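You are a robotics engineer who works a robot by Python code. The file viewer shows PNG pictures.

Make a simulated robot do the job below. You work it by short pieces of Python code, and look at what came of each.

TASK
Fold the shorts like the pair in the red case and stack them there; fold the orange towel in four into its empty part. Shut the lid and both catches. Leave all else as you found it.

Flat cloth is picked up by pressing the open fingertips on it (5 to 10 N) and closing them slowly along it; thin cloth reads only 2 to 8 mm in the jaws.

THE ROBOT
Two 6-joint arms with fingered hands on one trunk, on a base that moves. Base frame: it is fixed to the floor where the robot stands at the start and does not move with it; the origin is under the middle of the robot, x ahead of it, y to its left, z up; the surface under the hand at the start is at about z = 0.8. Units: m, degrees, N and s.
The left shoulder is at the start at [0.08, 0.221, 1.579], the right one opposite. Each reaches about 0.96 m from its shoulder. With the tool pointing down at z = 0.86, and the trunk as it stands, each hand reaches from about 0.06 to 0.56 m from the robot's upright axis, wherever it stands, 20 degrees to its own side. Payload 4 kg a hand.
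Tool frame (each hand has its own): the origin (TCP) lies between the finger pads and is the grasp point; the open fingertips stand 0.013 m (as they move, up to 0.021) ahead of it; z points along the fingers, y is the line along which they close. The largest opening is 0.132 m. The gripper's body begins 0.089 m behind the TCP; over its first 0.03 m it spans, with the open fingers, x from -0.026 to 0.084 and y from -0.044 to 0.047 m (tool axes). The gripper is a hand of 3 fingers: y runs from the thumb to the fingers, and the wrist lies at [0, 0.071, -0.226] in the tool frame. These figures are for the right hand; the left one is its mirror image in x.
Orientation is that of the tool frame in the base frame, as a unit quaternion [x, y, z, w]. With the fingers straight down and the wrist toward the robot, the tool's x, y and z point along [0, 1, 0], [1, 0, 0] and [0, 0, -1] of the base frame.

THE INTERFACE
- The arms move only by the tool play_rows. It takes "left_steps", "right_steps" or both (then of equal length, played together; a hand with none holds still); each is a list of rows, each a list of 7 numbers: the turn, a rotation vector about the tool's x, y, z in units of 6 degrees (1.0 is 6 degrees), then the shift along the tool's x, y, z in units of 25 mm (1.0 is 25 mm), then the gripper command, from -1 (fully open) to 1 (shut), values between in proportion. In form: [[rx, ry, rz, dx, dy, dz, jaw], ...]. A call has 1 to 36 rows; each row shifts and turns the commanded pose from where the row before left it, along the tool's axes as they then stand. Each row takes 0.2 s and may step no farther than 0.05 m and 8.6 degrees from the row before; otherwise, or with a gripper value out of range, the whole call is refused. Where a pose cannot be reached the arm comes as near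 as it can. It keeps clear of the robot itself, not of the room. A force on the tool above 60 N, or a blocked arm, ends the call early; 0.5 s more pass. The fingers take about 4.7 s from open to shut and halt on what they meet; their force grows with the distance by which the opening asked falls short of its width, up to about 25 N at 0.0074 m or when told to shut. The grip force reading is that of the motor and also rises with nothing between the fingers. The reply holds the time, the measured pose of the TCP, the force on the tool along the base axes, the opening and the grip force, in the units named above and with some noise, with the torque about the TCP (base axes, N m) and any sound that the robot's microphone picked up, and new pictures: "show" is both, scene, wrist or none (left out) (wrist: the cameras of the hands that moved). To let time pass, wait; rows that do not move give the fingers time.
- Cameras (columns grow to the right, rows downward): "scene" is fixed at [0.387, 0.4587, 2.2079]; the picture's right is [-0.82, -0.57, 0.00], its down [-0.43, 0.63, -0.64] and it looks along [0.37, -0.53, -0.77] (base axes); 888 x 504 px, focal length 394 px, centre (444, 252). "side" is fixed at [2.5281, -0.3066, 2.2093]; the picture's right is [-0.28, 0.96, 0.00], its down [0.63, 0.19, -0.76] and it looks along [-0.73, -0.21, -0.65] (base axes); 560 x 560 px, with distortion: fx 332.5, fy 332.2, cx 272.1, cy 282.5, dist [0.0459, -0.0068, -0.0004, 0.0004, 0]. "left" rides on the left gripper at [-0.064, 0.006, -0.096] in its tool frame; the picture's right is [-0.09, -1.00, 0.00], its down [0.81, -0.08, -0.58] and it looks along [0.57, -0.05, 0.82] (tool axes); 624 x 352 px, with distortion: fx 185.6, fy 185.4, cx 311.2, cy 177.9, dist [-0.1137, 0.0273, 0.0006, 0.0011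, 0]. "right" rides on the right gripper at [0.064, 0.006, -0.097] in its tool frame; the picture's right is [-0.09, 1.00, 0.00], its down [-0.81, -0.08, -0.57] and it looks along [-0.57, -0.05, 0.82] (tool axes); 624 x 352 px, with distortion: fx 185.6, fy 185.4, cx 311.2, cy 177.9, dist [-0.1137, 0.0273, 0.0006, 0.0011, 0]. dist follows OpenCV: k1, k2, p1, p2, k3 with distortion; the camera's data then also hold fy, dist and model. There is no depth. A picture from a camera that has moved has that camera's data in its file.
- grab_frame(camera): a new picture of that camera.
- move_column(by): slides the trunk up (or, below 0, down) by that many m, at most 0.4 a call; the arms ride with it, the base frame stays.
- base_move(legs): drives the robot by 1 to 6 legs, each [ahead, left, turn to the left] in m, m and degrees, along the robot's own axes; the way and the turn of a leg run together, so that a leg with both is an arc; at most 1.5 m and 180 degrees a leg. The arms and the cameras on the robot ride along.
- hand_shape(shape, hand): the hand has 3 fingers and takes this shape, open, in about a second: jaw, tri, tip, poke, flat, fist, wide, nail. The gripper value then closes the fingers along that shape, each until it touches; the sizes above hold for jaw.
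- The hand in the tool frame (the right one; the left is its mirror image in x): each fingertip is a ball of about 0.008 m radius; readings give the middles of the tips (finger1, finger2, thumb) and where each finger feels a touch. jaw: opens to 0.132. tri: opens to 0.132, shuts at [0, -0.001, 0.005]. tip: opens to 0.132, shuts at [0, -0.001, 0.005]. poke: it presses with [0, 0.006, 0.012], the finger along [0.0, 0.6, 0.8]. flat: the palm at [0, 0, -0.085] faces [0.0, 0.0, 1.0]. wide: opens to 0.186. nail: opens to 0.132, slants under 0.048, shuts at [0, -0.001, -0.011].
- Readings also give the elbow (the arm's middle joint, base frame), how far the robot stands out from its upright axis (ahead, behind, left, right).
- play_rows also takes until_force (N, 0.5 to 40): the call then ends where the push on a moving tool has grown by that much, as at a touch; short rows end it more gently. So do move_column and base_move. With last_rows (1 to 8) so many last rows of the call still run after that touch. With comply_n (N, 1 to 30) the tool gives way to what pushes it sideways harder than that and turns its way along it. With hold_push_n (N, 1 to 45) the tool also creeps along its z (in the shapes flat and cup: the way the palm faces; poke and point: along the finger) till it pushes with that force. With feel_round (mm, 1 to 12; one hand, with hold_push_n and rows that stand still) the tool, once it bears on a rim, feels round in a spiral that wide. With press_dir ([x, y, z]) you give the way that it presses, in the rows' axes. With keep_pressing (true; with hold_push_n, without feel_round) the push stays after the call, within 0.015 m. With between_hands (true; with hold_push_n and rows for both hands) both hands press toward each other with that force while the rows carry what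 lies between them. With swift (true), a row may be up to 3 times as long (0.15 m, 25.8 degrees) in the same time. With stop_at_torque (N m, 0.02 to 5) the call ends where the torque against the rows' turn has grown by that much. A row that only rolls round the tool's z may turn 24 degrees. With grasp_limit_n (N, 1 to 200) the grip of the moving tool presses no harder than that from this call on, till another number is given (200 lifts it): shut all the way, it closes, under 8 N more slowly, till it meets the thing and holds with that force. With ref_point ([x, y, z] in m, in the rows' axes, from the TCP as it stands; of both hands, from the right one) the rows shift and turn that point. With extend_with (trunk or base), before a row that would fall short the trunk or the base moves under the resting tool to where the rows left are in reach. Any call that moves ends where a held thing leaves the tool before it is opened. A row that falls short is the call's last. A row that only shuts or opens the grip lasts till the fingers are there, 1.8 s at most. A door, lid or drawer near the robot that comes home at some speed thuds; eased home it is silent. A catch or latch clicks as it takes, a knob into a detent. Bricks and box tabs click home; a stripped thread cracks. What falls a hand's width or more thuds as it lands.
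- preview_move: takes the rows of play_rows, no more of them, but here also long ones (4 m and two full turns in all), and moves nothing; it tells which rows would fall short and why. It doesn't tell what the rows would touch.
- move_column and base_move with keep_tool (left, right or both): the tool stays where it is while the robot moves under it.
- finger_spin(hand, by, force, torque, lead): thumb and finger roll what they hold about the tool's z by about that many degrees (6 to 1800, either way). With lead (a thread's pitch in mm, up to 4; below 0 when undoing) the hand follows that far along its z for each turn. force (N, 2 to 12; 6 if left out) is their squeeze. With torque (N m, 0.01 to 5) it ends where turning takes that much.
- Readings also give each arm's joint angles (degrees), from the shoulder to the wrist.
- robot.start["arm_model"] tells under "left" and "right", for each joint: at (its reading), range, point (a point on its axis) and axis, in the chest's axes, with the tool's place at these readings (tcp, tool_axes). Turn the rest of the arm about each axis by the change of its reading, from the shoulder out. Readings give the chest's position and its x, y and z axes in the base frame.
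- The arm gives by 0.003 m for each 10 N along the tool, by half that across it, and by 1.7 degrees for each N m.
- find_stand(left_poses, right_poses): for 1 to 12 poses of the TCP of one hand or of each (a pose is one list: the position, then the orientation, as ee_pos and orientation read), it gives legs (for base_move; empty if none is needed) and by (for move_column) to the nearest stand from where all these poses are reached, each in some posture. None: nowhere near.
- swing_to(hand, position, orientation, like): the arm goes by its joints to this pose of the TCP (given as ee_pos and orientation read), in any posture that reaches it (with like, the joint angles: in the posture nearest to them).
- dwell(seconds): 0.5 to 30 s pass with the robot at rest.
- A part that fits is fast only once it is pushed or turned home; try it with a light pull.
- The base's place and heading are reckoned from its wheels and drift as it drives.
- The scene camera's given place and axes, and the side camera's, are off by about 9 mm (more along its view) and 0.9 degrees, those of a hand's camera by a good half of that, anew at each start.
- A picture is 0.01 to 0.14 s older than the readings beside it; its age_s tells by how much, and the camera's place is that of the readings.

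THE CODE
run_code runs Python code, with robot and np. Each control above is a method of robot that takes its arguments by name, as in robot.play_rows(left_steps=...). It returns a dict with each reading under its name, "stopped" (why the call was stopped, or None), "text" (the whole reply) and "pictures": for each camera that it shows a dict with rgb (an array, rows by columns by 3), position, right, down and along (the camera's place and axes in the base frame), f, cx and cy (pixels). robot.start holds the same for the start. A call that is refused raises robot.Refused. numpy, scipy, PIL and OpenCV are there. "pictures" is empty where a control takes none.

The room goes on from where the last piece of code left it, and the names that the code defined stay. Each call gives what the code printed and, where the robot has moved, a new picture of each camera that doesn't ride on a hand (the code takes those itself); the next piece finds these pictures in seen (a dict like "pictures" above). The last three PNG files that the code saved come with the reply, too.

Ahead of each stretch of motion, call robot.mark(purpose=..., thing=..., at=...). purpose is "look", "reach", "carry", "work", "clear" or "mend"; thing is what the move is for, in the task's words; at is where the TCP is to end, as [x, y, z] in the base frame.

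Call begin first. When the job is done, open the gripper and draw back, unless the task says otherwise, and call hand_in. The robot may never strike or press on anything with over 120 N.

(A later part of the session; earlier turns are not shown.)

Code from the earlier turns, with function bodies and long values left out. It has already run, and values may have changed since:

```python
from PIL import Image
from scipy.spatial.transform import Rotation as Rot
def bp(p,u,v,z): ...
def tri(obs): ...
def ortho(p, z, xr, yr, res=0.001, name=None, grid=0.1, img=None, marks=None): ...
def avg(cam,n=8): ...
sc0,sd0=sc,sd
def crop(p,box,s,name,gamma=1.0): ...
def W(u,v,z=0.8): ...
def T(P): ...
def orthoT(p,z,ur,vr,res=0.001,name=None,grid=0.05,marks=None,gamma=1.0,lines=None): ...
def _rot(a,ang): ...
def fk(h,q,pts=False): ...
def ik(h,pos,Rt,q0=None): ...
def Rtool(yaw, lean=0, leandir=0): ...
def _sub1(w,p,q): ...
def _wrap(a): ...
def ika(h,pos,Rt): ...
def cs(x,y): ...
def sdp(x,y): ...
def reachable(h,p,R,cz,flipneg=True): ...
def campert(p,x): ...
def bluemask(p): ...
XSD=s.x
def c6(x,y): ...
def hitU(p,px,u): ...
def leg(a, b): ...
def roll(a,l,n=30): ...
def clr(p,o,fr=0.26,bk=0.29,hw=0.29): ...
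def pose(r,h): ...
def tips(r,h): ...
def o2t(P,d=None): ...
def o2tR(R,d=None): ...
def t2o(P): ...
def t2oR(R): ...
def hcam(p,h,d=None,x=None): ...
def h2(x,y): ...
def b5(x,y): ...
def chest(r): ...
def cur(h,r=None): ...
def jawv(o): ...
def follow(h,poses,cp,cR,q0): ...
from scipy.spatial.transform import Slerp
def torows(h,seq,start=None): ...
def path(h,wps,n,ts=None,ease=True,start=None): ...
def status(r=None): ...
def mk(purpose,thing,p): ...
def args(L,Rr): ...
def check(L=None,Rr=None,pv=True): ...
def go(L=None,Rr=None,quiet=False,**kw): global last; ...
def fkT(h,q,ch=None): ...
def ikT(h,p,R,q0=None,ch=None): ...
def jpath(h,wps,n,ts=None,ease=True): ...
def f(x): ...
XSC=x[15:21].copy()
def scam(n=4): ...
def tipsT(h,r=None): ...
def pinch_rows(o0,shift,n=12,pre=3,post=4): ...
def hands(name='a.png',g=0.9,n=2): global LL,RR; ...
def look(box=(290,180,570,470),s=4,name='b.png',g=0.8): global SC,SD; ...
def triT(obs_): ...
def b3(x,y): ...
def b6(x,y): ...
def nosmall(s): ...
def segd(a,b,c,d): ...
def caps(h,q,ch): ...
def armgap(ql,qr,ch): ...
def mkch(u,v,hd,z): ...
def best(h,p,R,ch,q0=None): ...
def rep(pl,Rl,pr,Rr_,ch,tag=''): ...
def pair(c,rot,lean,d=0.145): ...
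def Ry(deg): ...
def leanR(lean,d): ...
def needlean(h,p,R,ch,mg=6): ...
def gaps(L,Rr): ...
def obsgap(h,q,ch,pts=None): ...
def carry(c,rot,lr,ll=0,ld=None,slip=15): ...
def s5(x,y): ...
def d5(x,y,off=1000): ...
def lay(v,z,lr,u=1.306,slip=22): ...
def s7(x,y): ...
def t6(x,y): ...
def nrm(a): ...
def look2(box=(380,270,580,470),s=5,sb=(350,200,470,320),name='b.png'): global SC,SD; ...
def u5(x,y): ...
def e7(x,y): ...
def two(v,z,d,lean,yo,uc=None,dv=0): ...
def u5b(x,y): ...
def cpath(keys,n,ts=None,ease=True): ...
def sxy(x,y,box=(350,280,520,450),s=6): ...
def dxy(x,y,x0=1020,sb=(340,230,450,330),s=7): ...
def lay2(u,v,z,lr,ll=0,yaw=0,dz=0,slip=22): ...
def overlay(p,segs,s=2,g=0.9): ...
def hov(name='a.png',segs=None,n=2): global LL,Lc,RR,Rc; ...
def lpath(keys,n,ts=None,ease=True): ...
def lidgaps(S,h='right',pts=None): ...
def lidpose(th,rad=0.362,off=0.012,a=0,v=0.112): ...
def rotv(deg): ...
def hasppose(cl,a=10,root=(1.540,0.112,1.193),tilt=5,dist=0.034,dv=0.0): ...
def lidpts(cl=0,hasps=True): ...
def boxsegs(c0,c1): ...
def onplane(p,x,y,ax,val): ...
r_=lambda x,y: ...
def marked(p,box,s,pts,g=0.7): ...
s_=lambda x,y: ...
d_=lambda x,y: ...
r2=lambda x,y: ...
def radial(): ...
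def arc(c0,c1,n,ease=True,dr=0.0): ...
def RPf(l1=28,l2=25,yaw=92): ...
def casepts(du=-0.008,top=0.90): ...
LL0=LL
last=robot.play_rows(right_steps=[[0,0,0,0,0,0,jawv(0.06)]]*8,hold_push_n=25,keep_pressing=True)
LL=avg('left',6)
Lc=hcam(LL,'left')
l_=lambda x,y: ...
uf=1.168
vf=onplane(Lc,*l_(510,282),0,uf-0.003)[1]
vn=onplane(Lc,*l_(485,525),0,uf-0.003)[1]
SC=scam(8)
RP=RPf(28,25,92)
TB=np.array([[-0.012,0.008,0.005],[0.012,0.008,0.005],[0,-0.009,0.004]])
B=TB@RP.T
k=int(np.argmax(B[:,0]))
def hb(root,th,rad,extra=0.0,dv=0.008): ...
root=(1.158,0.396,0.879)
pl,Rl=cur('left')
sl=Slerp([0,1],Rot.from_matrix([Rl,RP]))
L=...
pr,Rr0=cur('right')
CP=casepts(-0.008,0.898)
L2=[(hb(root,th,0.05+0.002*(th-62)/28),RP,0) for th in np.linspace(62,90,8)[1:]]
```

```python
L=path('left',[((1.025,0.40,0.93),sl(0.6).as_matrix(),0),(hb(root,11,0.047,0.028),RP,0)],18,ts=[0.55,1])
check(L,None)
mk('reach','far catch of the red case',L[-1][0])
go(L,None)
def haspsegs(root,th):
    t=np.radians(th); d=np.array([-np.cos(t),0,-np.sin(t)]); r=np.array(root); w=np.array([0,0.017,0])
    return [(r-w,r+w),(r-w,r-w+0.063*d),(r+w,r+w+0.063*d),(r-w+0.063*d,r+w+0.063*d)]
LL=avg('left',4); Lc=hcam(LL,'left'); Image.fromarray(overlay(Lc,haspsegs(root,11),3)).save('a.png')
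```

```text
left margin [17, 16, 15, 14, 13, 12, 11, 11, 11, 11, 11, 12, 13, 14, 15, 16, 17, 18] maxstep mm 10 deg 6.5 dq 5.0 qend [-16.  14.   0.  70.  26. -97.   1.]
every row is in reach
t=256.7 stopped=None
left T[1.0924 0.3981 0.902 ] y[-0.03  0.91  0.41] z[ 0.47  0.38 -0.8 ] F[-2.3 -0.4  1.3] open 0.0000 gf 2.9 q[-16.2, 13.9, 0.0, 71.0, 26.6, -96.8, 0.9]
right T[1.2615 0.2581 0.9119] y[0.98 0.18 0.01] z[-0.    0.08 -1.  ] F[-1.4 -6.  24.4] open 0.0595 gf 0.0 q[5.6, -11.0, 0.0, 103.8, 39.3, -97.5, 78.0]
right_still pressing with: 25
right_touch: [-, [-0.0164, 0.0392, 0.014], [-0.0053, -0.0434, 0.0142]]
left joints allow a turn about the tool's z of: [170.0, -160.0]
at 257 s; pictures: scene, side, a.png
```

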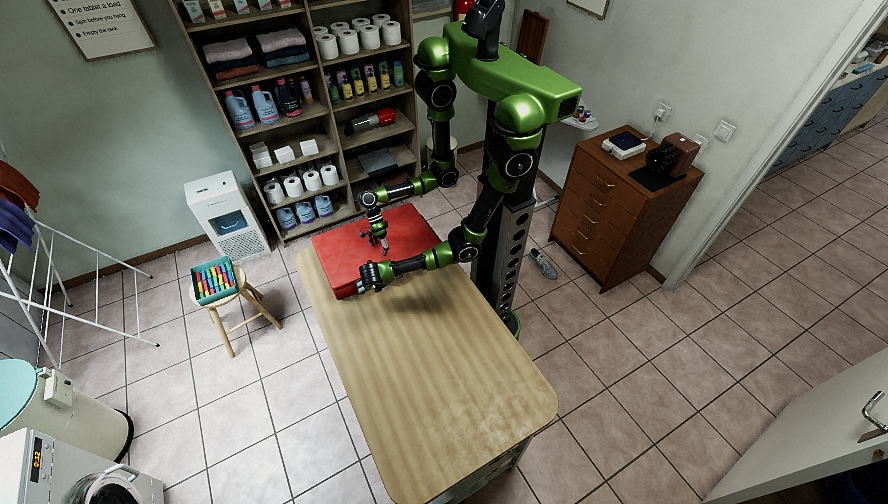

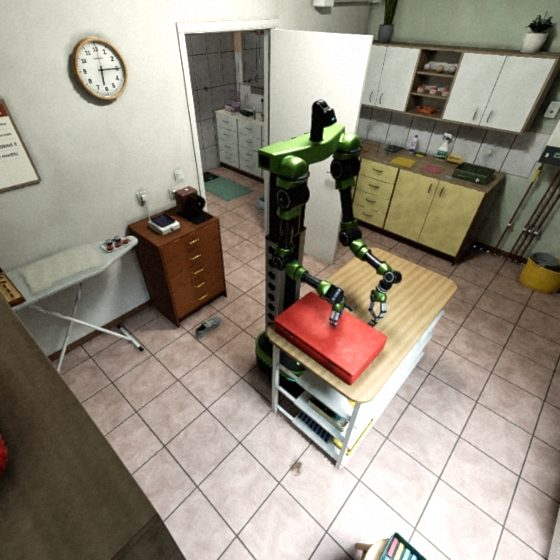

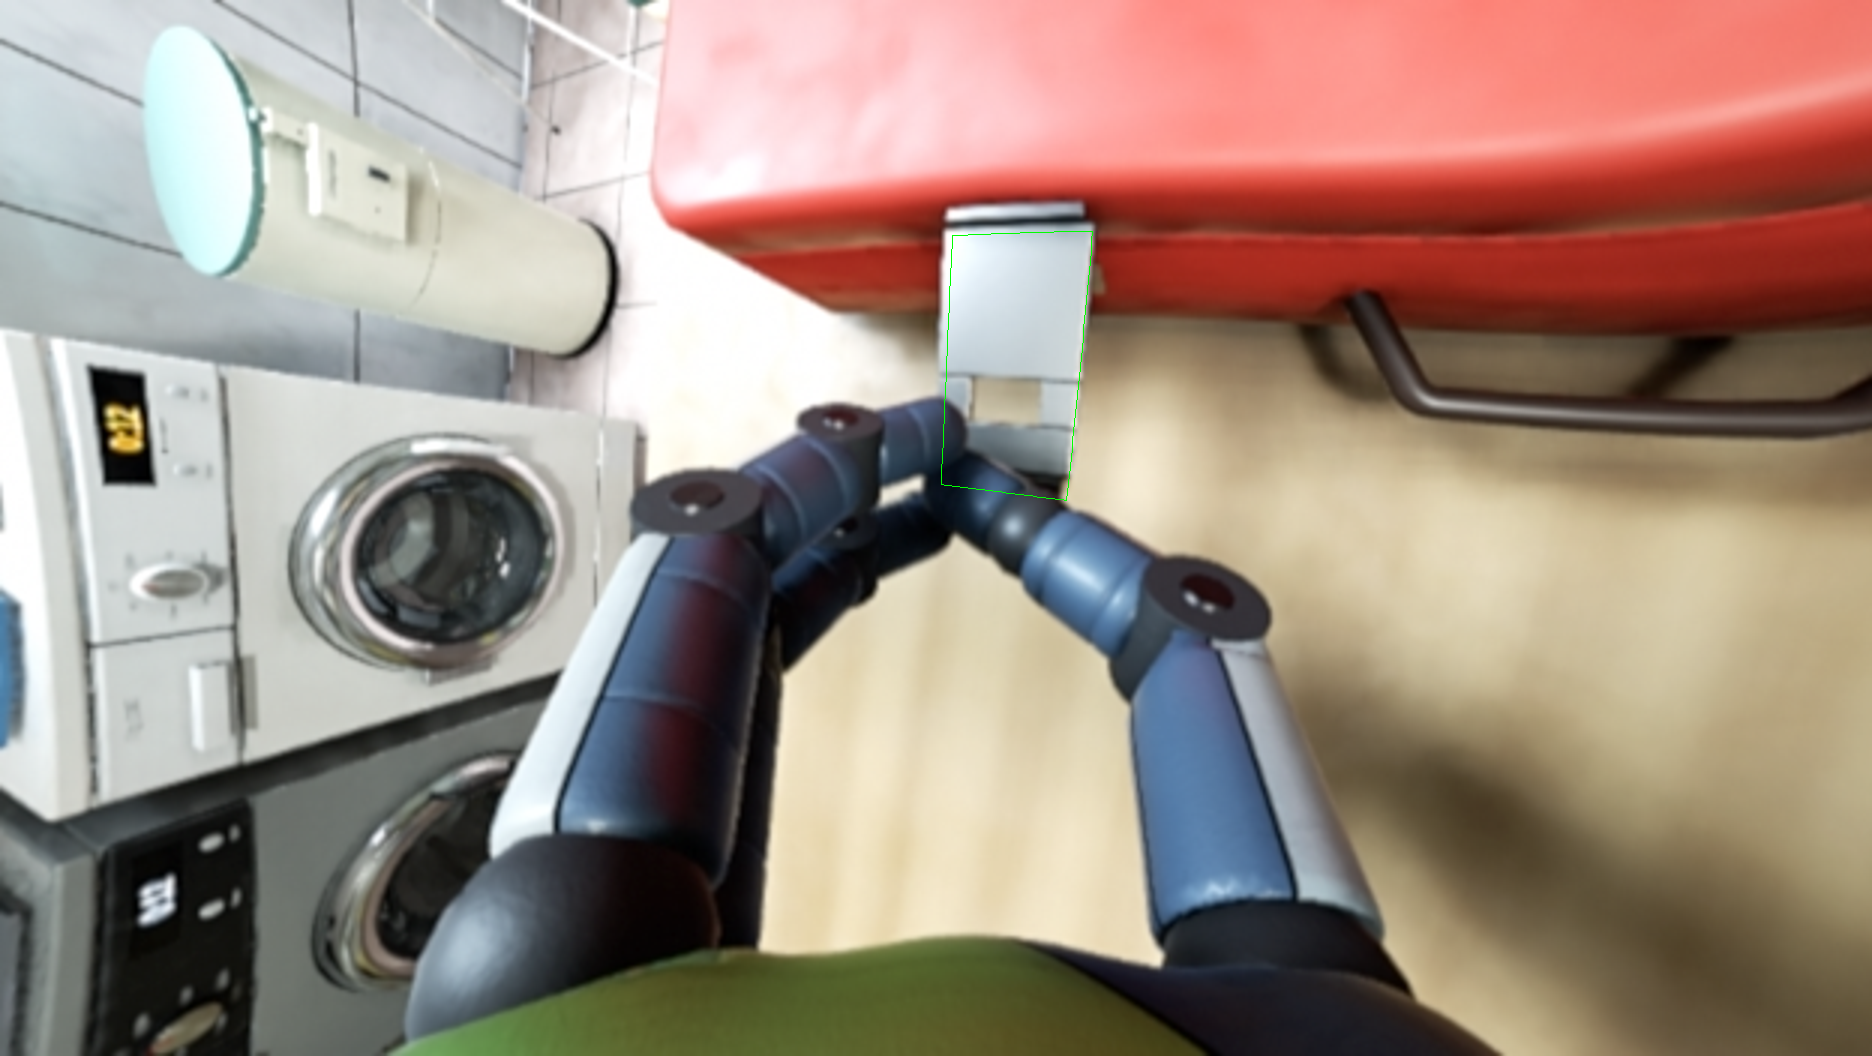

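```python
root=(1.159,0.397,0.879)
L=path('left',[(hb(root,13,0.045,0.006,0.007),RP,0),(hb(root,30,0.045,0,0.007),RP,0),(hb(root,46,0.047,0,0.007),RP,0),(hb(root,60,0.049,0,0.008),RP,0)],11)
t=robot.preview_move(left_steps=torows('left',L))['text']; assert 'every row is in reach' in t,t
mk('work','far catch of the red case',hb(root,90,0.052))
go(L,None); print(last['left_force'])
LL=avg('left',2); crop(LL,(220,30,420,230),5,'b.png',0.8)
if np.linalg.norm(last['left_force'])<12:
    L=[(hb(root,th,0.049+0.003*(th-60)/30),RP,0) for th in np.linspace(60,90,9)[1:]]+[(hb(root,90,0.052,-0.0015),RP,0),(hb(root,90,0.052,-0.003),RP,0)]
    go(L,None,until_force=35)
    LL=avg('left',3); crop(LL,(220,30,420,230),5,'a.png',0.8)
```

```text
t=259.5 stopped=None
left T[1.1129 0.3979 0.8371] y[-0.03  0.91  0.41] z[ 0.46  0.37 -0.8 ] F[-3.   0.5  2.4] open 0.0000 gf 2.8 q[-18.9, 19.0, 0.0, 52.5, 26.5, -83.9, -2.6]
right T[1.2614 0.2581 0.9114] y[0.98 0.18 0.01] z[-0.01  0.08 -1.  ] F[-1.6 -6.4 22.8] open 0.0598 gf 0.0 q[5.8, -11.0, 0.0, 103.7, 39.6, -97.6, 77.8]
right_still pressing with: 25
right_touch: [-, [-0.0157, 0.039, 0.0142], [-0.0056, -0.0432, 0.0145]]
left joints allow a turn about the tool's z of: [170.0, -170.0]
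[-2.5, 1.7, 2.4]
t=262.2 stopped=None
left T[1.1345 0.3991 0.8225] y[-0.04  0.91  0.41] z[ 0.47  0.38 -0.8 ] F[-17.9   2.3   1.8] open 0.0000 gf 3.3 q[-21.2, 22.2, 0.0, 44.7, 27.9, -78.5, -2.9]
right T[1.263  0.2599 0.9116] y[0.98 0.18 0.02] z[ 0.    0.08 -1.  ] F[ 8.3 -3.  25. ] open 0.0577 gf 0.0 q[5.8, -11.0, 0.0, 103.8, 39.1, -97.4, 77.9]
left_touch: [[-0.015, 0.007, 0.0107], -, -]
right_still pressing with: 25
right_touch: [-, [-0.0163, 0.0417, 0.0142], [-0.0049, -0.0383, 0.0142]]
left joints allow a turn about the tool's z of: [170.0, -170.0]
heard: click
at 262 s; pictures: scene, side, b.png, a.png
```

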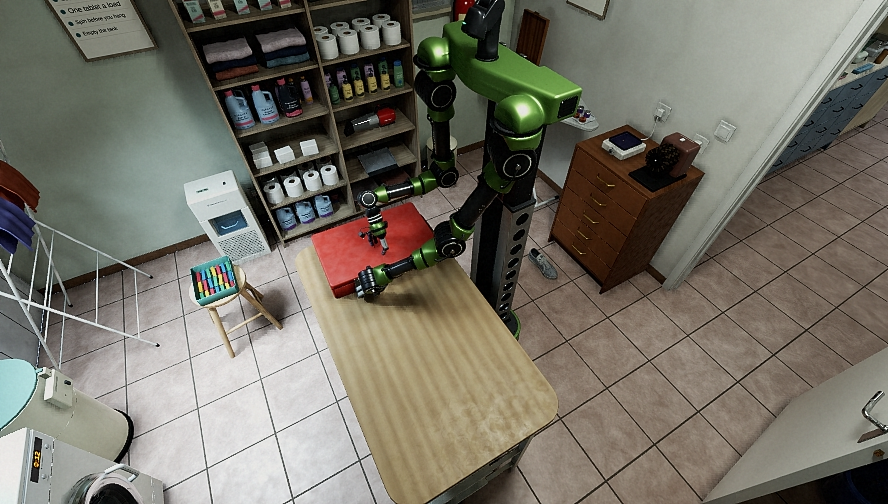

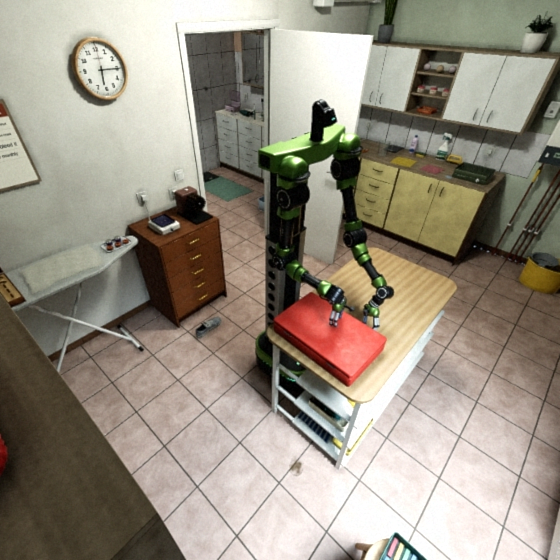

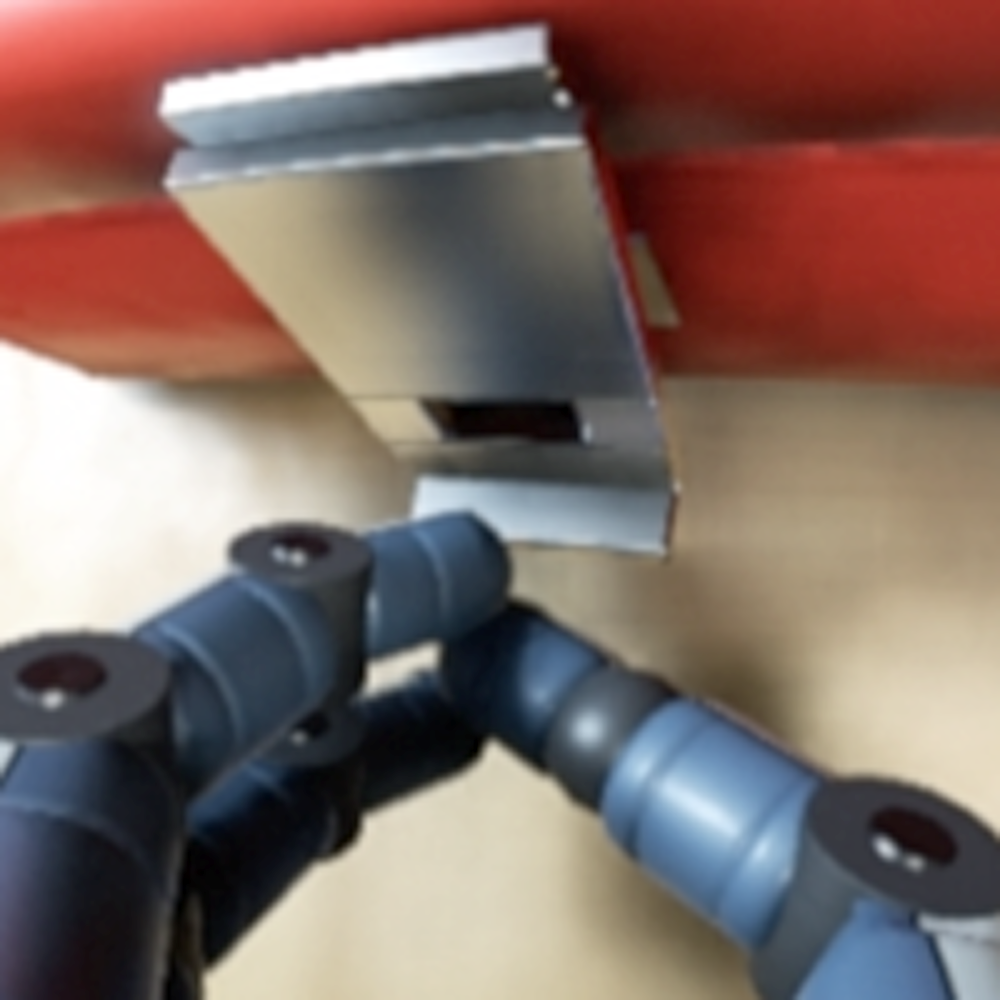

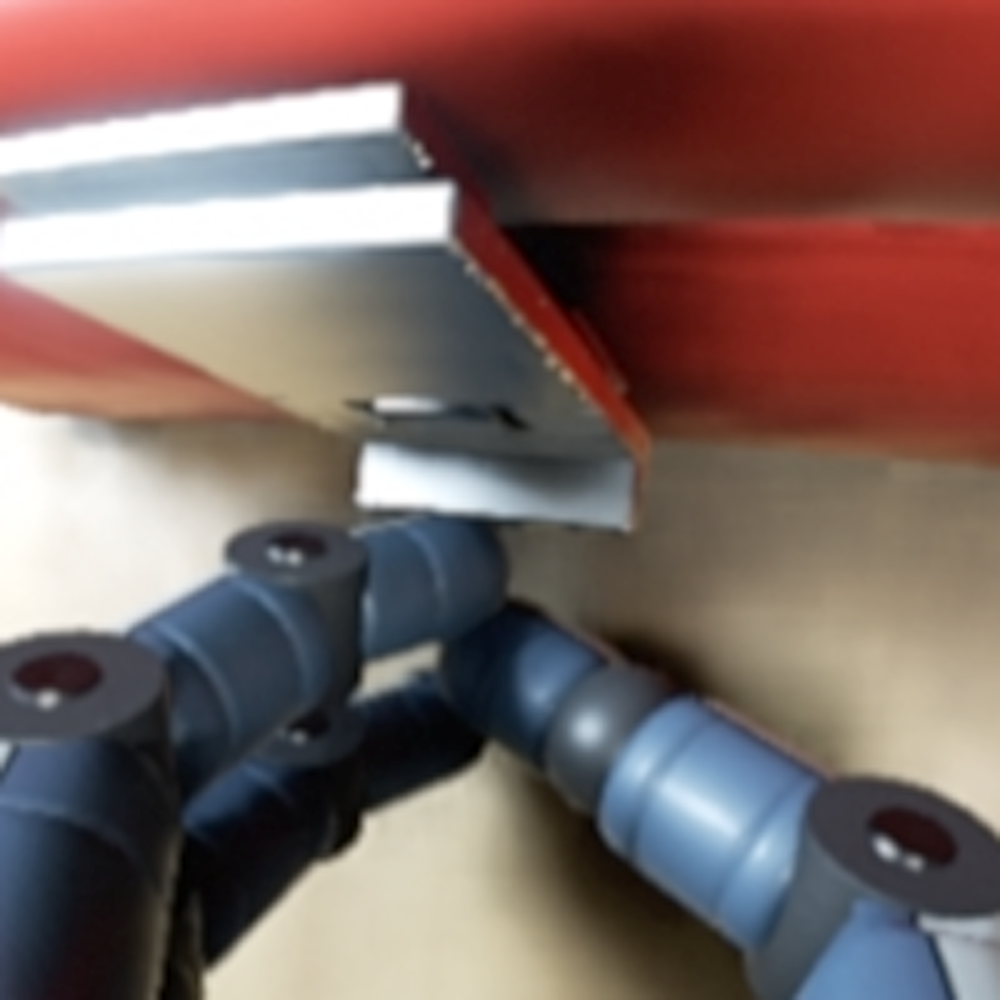

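```python
root2=(1.158,0.120,0.879)
pl,Rl=cur('left'); pe=hb(root2,11,0.047,0.03,0.007)
L=path('left',[(pl+[-0.022,-0.002,0.008],RP,0),((1.092,0.34,0.895),RP,0),((1.088,0.21,0.915),RP,0),(pe,RP,0)],17,ts=[0.14,0.42,0.76,1])
check(L,None); pr,Rr0=cur('right'); print(gaps(L,[(pr,Rr0,0)]*len(L))); print(lidgaps(L,'left',CP))
S=L+[(hb(root2,th,0.05),RP,0) for th in (11,30,50,70,90)]
t=robot.preview_move(left_steps=torows('left',S))['text']; assert 'every row is in reach' in t,t
mk('reach','near catch of the red case',pe)
go(L,None)
LL=avg('left',4); Lc=hcam(LL,'left'); Image.fromarray(overlay(Lc,haspsegs(root2,11)+haspsegs(root,90),3)).save('a.png')
SC=scam(6); crop(SC,(300,195,460,315),9,'b.png',0.7)
```

```text
left margin [36, 35, 33, 31, 27, 22, 19, 17, 16, 16, 16, 17, 19, 21, 23, 25, 26] maxstep mm 31 deg 0.1 dq 9.0 qend [-35. -26.   0. 111.  29. -89.  17.]
every row is in reach
[100, 105, 109, 112, 111, 108, 103, 98, 94, 96, 104, 114, 120, 127, 135, 142, 149]
[22, 29, 35, 41, 48, 53, 58, 61, 63, 66, 67, 68, 67, 66, 65, 63, 61]
t=266.4 stopped=None
left T[1.0953 0.1185 0.9056] y[-0.03  0.91  0.4 ] z[ 0.47  0.37 -0.8 ] F[-1.9  0.4  1.3] open 0.0000 gf 3.4 q[-36.0, -26.0, 0.0, 111.3, 28.9, -88.4, 18.3]
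right T[1.2631 0.2611 0.9114] y[0.98 0.18 0.02] z[ 0.    0.09 -1.  ] F[ 5.3  0.4 26. ] open 0.0598 gf 0.0 q[5.8, -10.9, 0.0, 103.6, 39.2, -97.1, 77.7]
right_still pressing with: 25
right_touch: [-, [-0.016, 0.0383, 0.0137], [-0.0047, -0.0432, 0.0129]]
left joints allow a turn about the tool's z of: [210.0, -120.0]
at 266 s; pictures: scene, side, a.png, b.png
```

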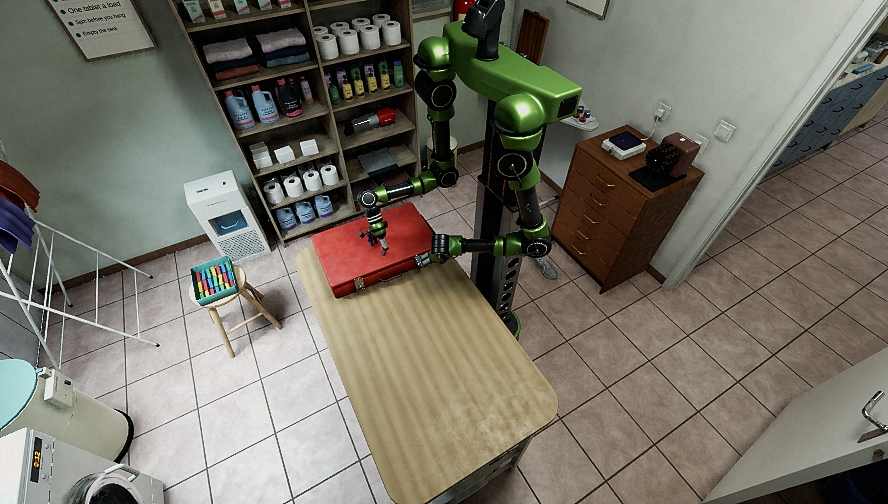

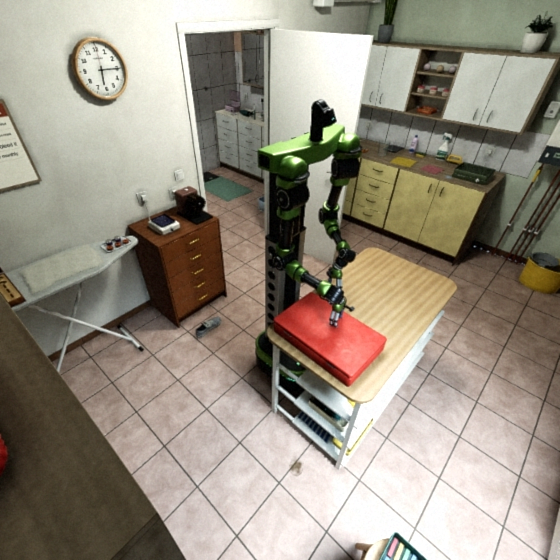

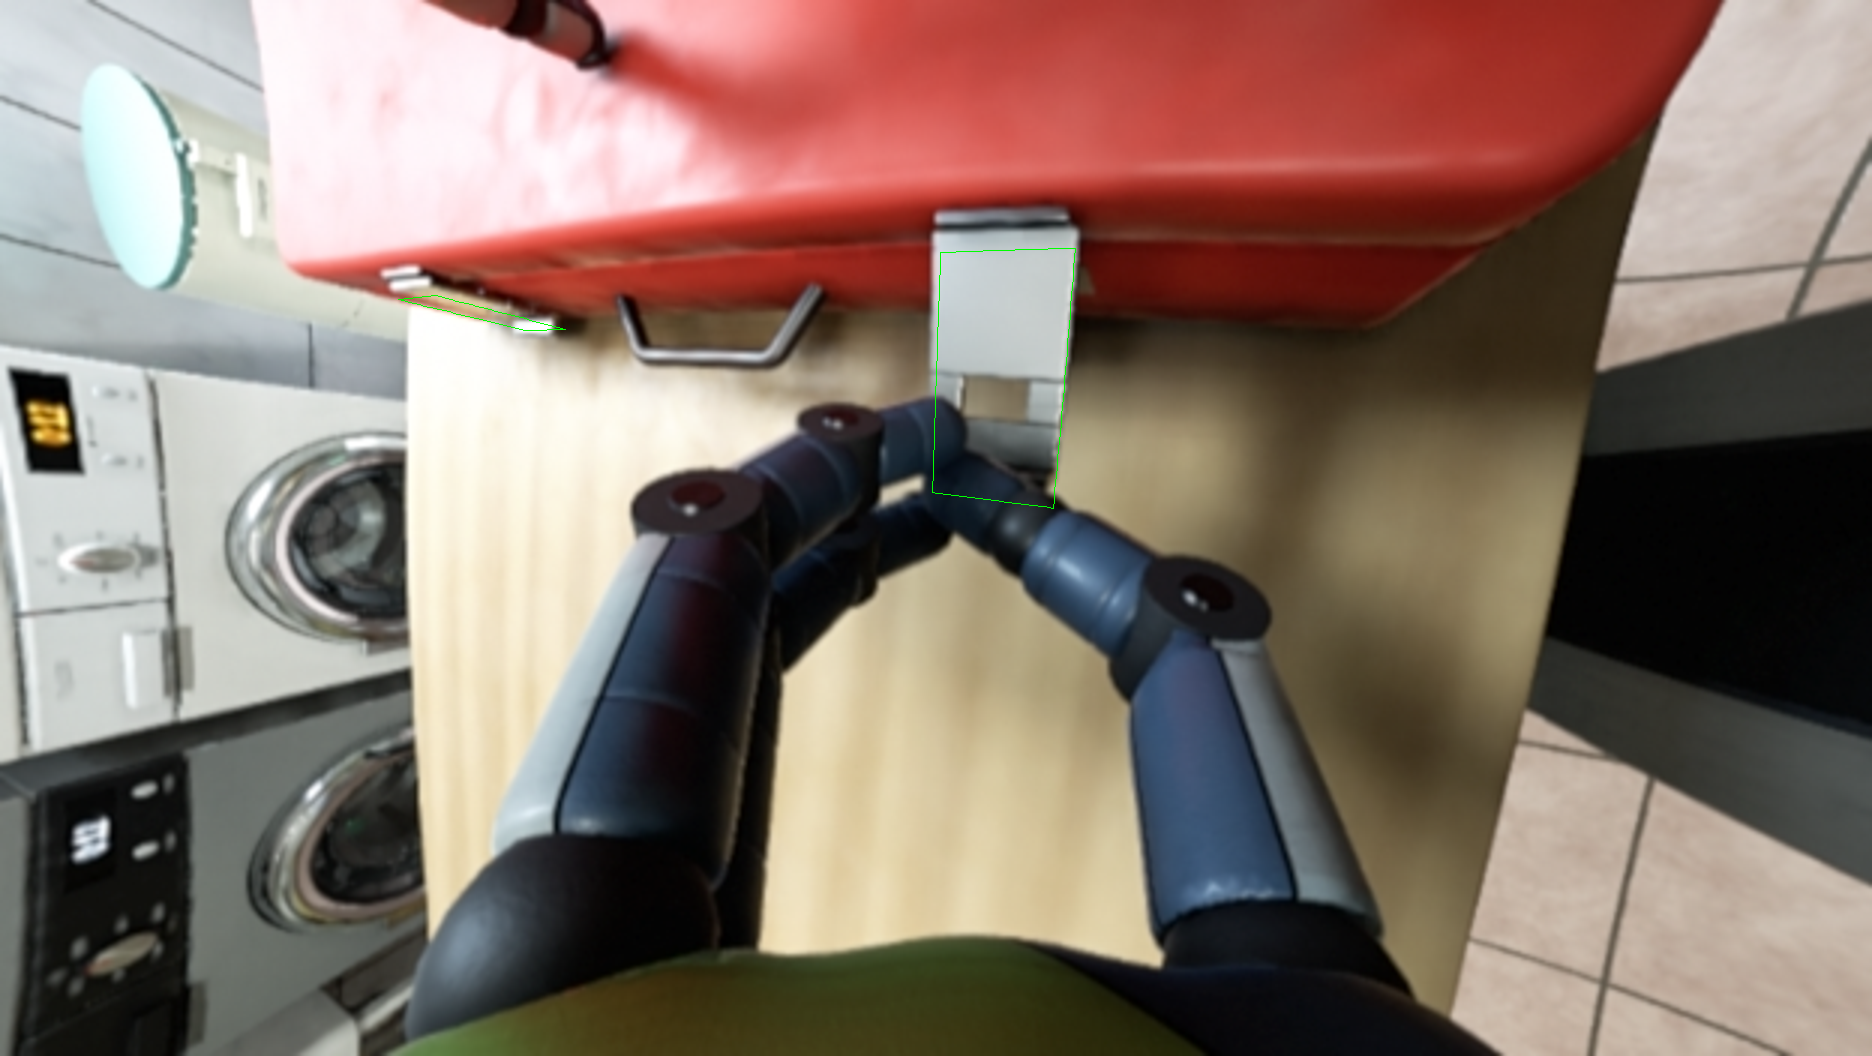

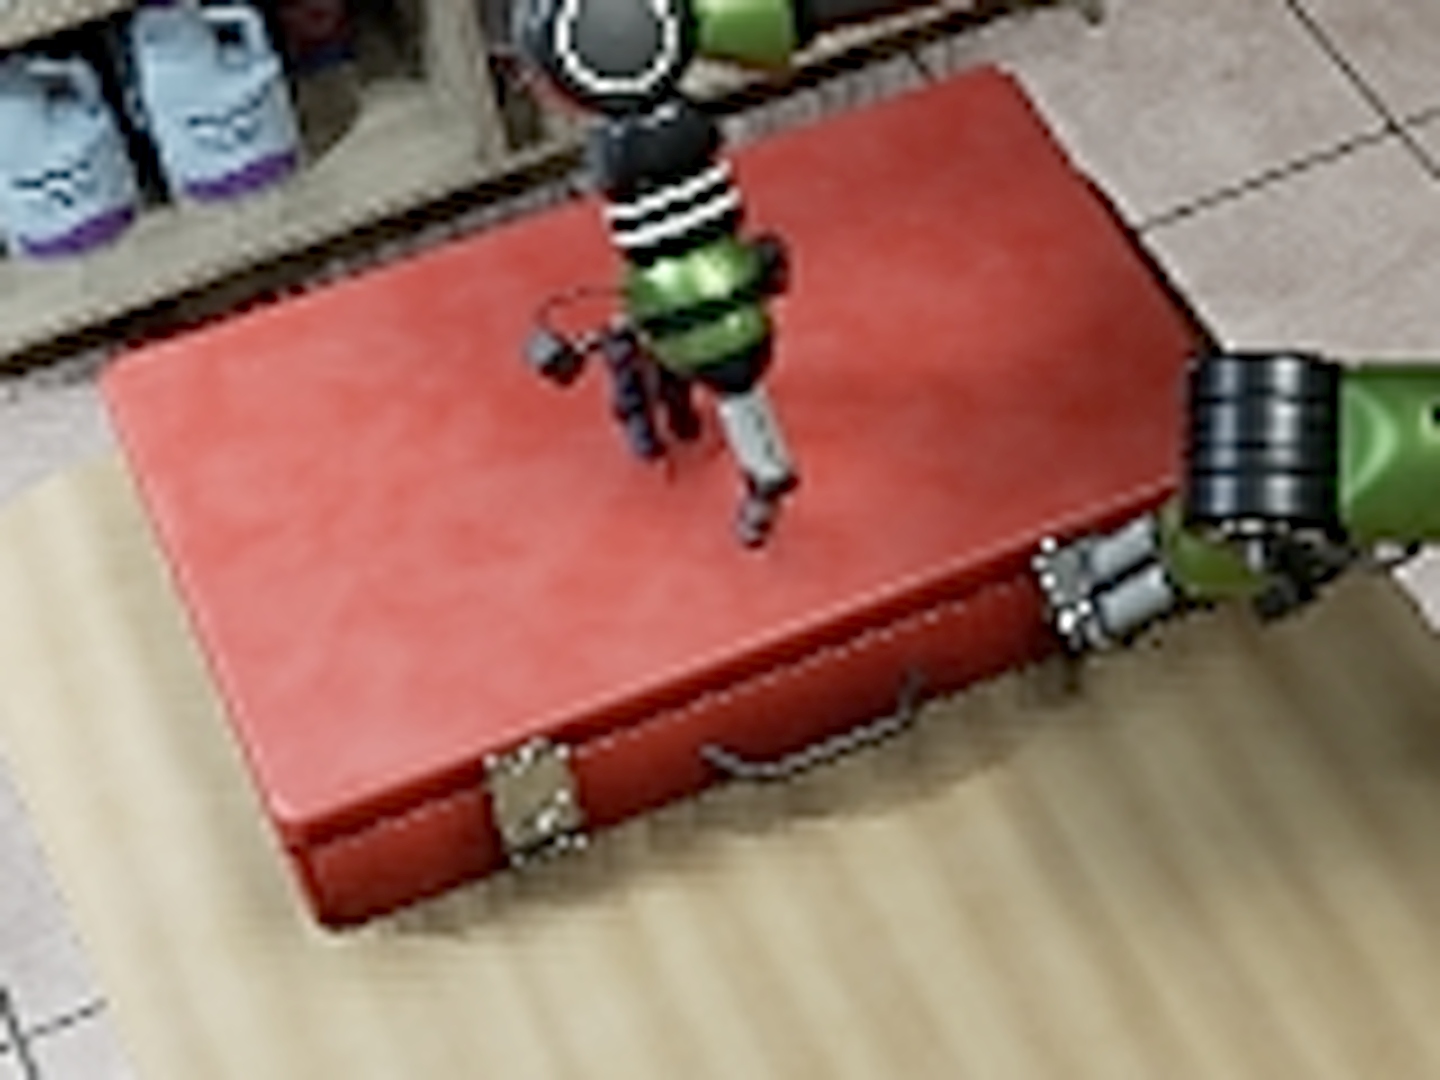

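```python
root2=(1.162,0.120,0.879)
L=path('left',[(hb(root2,13,0.045,0.006,0.007),RP,0),(hb(root2,30,0.045,0,0.007),RP,0),(hb(root2,46,0.047,0,0.007),RP,0),(hb(root2,60,0.049,0,0.008),RP,0)],11)
t=robot.preview_move(left_steps=torows('left',L))['text']; assert 'every row is in reach' in t,t
mk('work','near catch of the red case',hb(root2,90,0.052))
go(L,None,quiet=True); print(last['left_force'])
if np.linalg.norm(last['left_force'])<12:
    L=[(hb(root2,th,0.049+0.003*(th-60)/30),RP,0) for th in np.linspace(60,90,9)[1:]]+[(hb(root2,90,0.052,-0.0015),RP,0),(hb(root2,90,0.052,-0.003),RP,0)]
    go(L,None,until_force=35)
LL=avg('left',3); crop(LL,(220,30,420,230),5,'a.png',0.8)
```

```text
[-2.3, 1.2, 1.6]
t=271.9 stopped=None
left T[1.135  0.1195 0.8214] y[-0.04  0.91  0.41] z[ 0.47  0.38 -0.8 ] F[-18.9   0.9   3.7] open 0.0000 gf 3.6 q[-44.8, -18.7, 0.0, 91.7, 30.2, -72.9, 20.5]
right T[1.2626 0.2608 0.9117] y[0.98 0.18 0.02] z[ 0.    0.09 -1.  ] F[ 7.9  1.2 24.2] open 0.0609 gf 0.1 q[6.1, -10.9, 0.0, 103.6, 39.4, -97.3, 77.3]
left_touch: [[-0.0154, 0.0048, 0.0072], -, -]
right_still pressing with: 25
right_touch: [-, [-0.0156, 0.0431, 0.014], [-0.0044, -0.042, 0.0152]]
left joints allow a turn about the tool's z of: [220.0, -110.0]
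heard: click
at 272 s; pictures: scene, side, a.png
```

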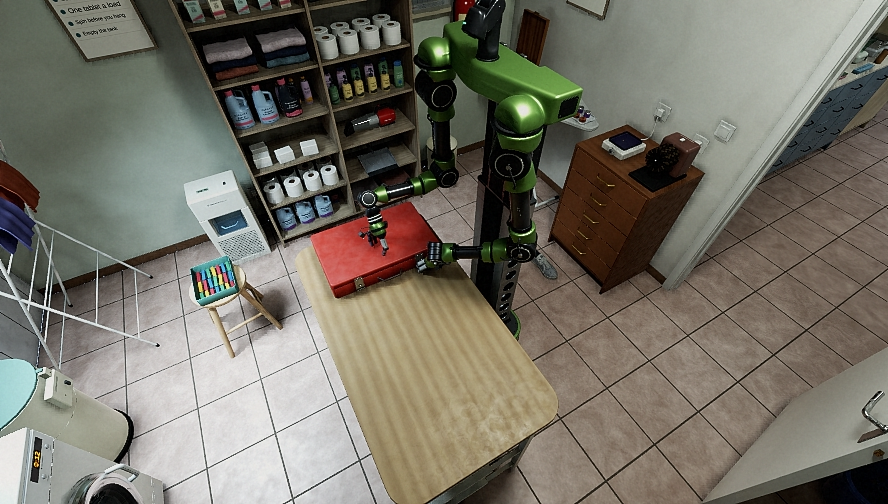

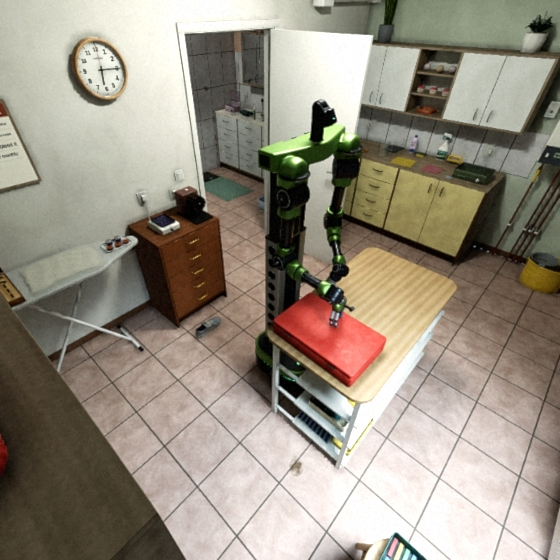

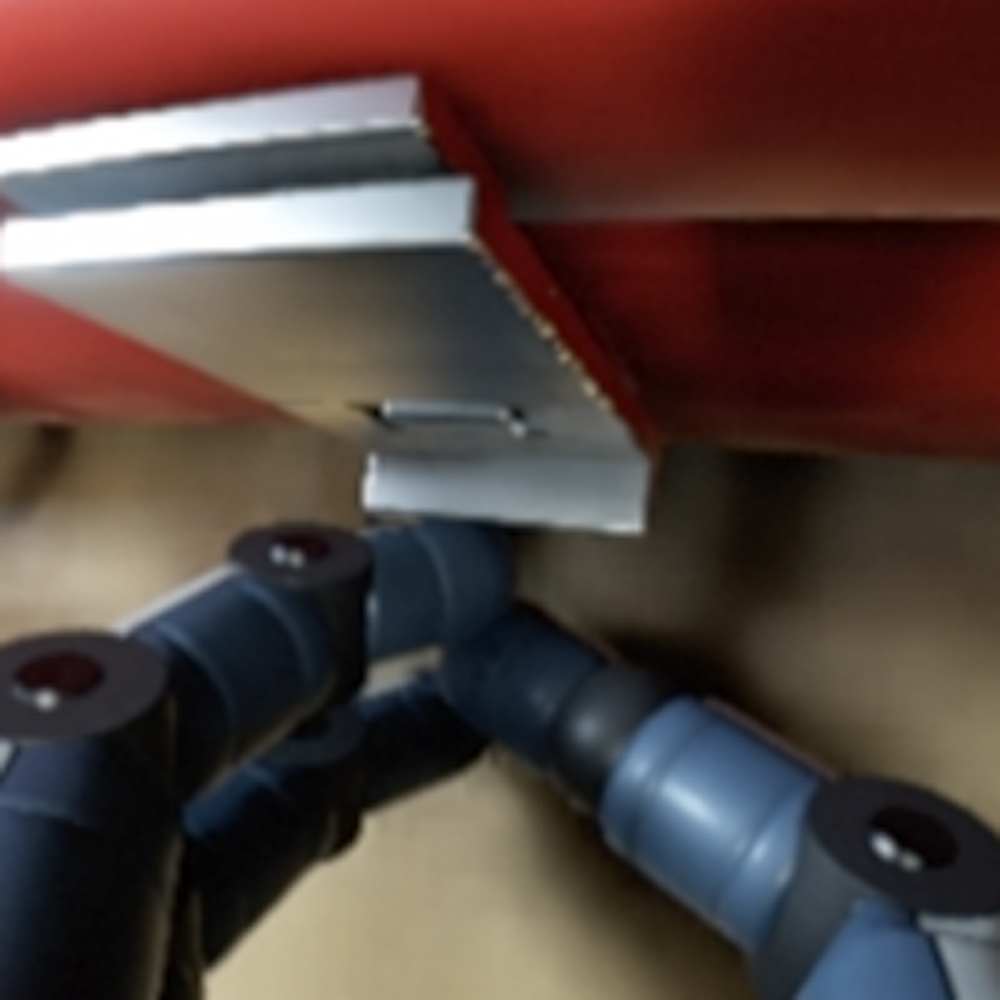

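```python
pl,Rl=cur('left'); pr,Rr0=cur('right')
RE=leanR(15,90)@leanR(22,0)@Rtool(150); sl=Slerp([0,1],Rot.from_matrix([Rl,RE]))
L=nosmall(path('left',[(pl+[-0.025,0,0.01],Rl,0.0),((1.04,0.17,0.89),sl(0.4).as_matrix(),0.035),((0.97,0.24,0.95),RE,0.08)],18,ts=[0.2,0.58,1]))
Rr=path('right',[(pr+[0,0,0.004],Rr0,0.06),(pr+[0,-0.002,0.03],Rr0,0.066),((1.28,0.21,1.01),Rtool(10,18,90),0.10)],18,ts=[0.22,0.48,1])
check(L,Rr); print(gaps(L,Rr))
t=robot.preview_move(**args(L,Rr))['text']; assert 'every row is in reach' in t,t
mk('clear','red case',Rr[-1][0])
go(L,Rr)
LL=avg('left',6); crop(LL,(312,0,624,352),4,'a.png',0.8)
SC=scam(8); SD=campert(avg('side',8),XSD); crop(SC,(300,195,460,315),9,'b.png',0.7)
c=orthoT(SC,0.835,(1.1,1.25),(-0.03,0.58),0.0005,None,0.05,gamma=0.7)
d=orthoT(campert(sc0,XSC),0.835,(1.1,1.25),(-0.03,0.58),0.0005,None,0.05,gamma=0.7)
Image.fromarray(np.vstack([c,d])).save('c.png')
```

```text
left margin [41, 41, 40, 39, 38, 35, 32, 28, 23, 19, 16, 13, 11, 9, 8, 7, 7, 6] maxstep mm 23 deg 6.0 dq 5.0 qend [   6.  -12.    0.  105.   54. -109.   51.]
right margin [18, 18, 18, 17, 17, 17, 16, 15, 14, 14, 15, 15, 15, 15, 15, 15, 15, 15] maxstep mm 11 deg 1.8 dq 3.0 qend [  12.  -25.    0.  130.   41. -100.   73.]
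every row is in reach
[139, 142, 145, 149, 154, 159, 163, 161, 160, 162, 168, 178, 191, 204, 211, 219, 226, 233]
t=276.9 stopped=None
left T[0.9785 0.2423 0.9508] y[-0.8   0.57 -0.19] z[ 0.38  0.24 -0.89] F[-1.9  0.1  0.9] open 0.0808 gf 0.0 q[4.5, -12.1, 0.0, 105.2, 54.6, -108.0, 51.5]
right T[1.2794 0.2085 0.9994] y[0.98 0.16 0.06] z[ 0.01  0.31 -0.95] F[-0.3  0.8 -1.2] open 0.1018 gf 0.1 q[11.5, -26.5, 0.0, 129.1, 40.1, -98.2, 71.9]
left joints allow a turn about the tool's z of: [10.0, -110.0]
right joints allow a turn about the tool's z of: [80.0, -30.0]
at 277 s; pictures: scene, side, a.png, b.png, c.png
```

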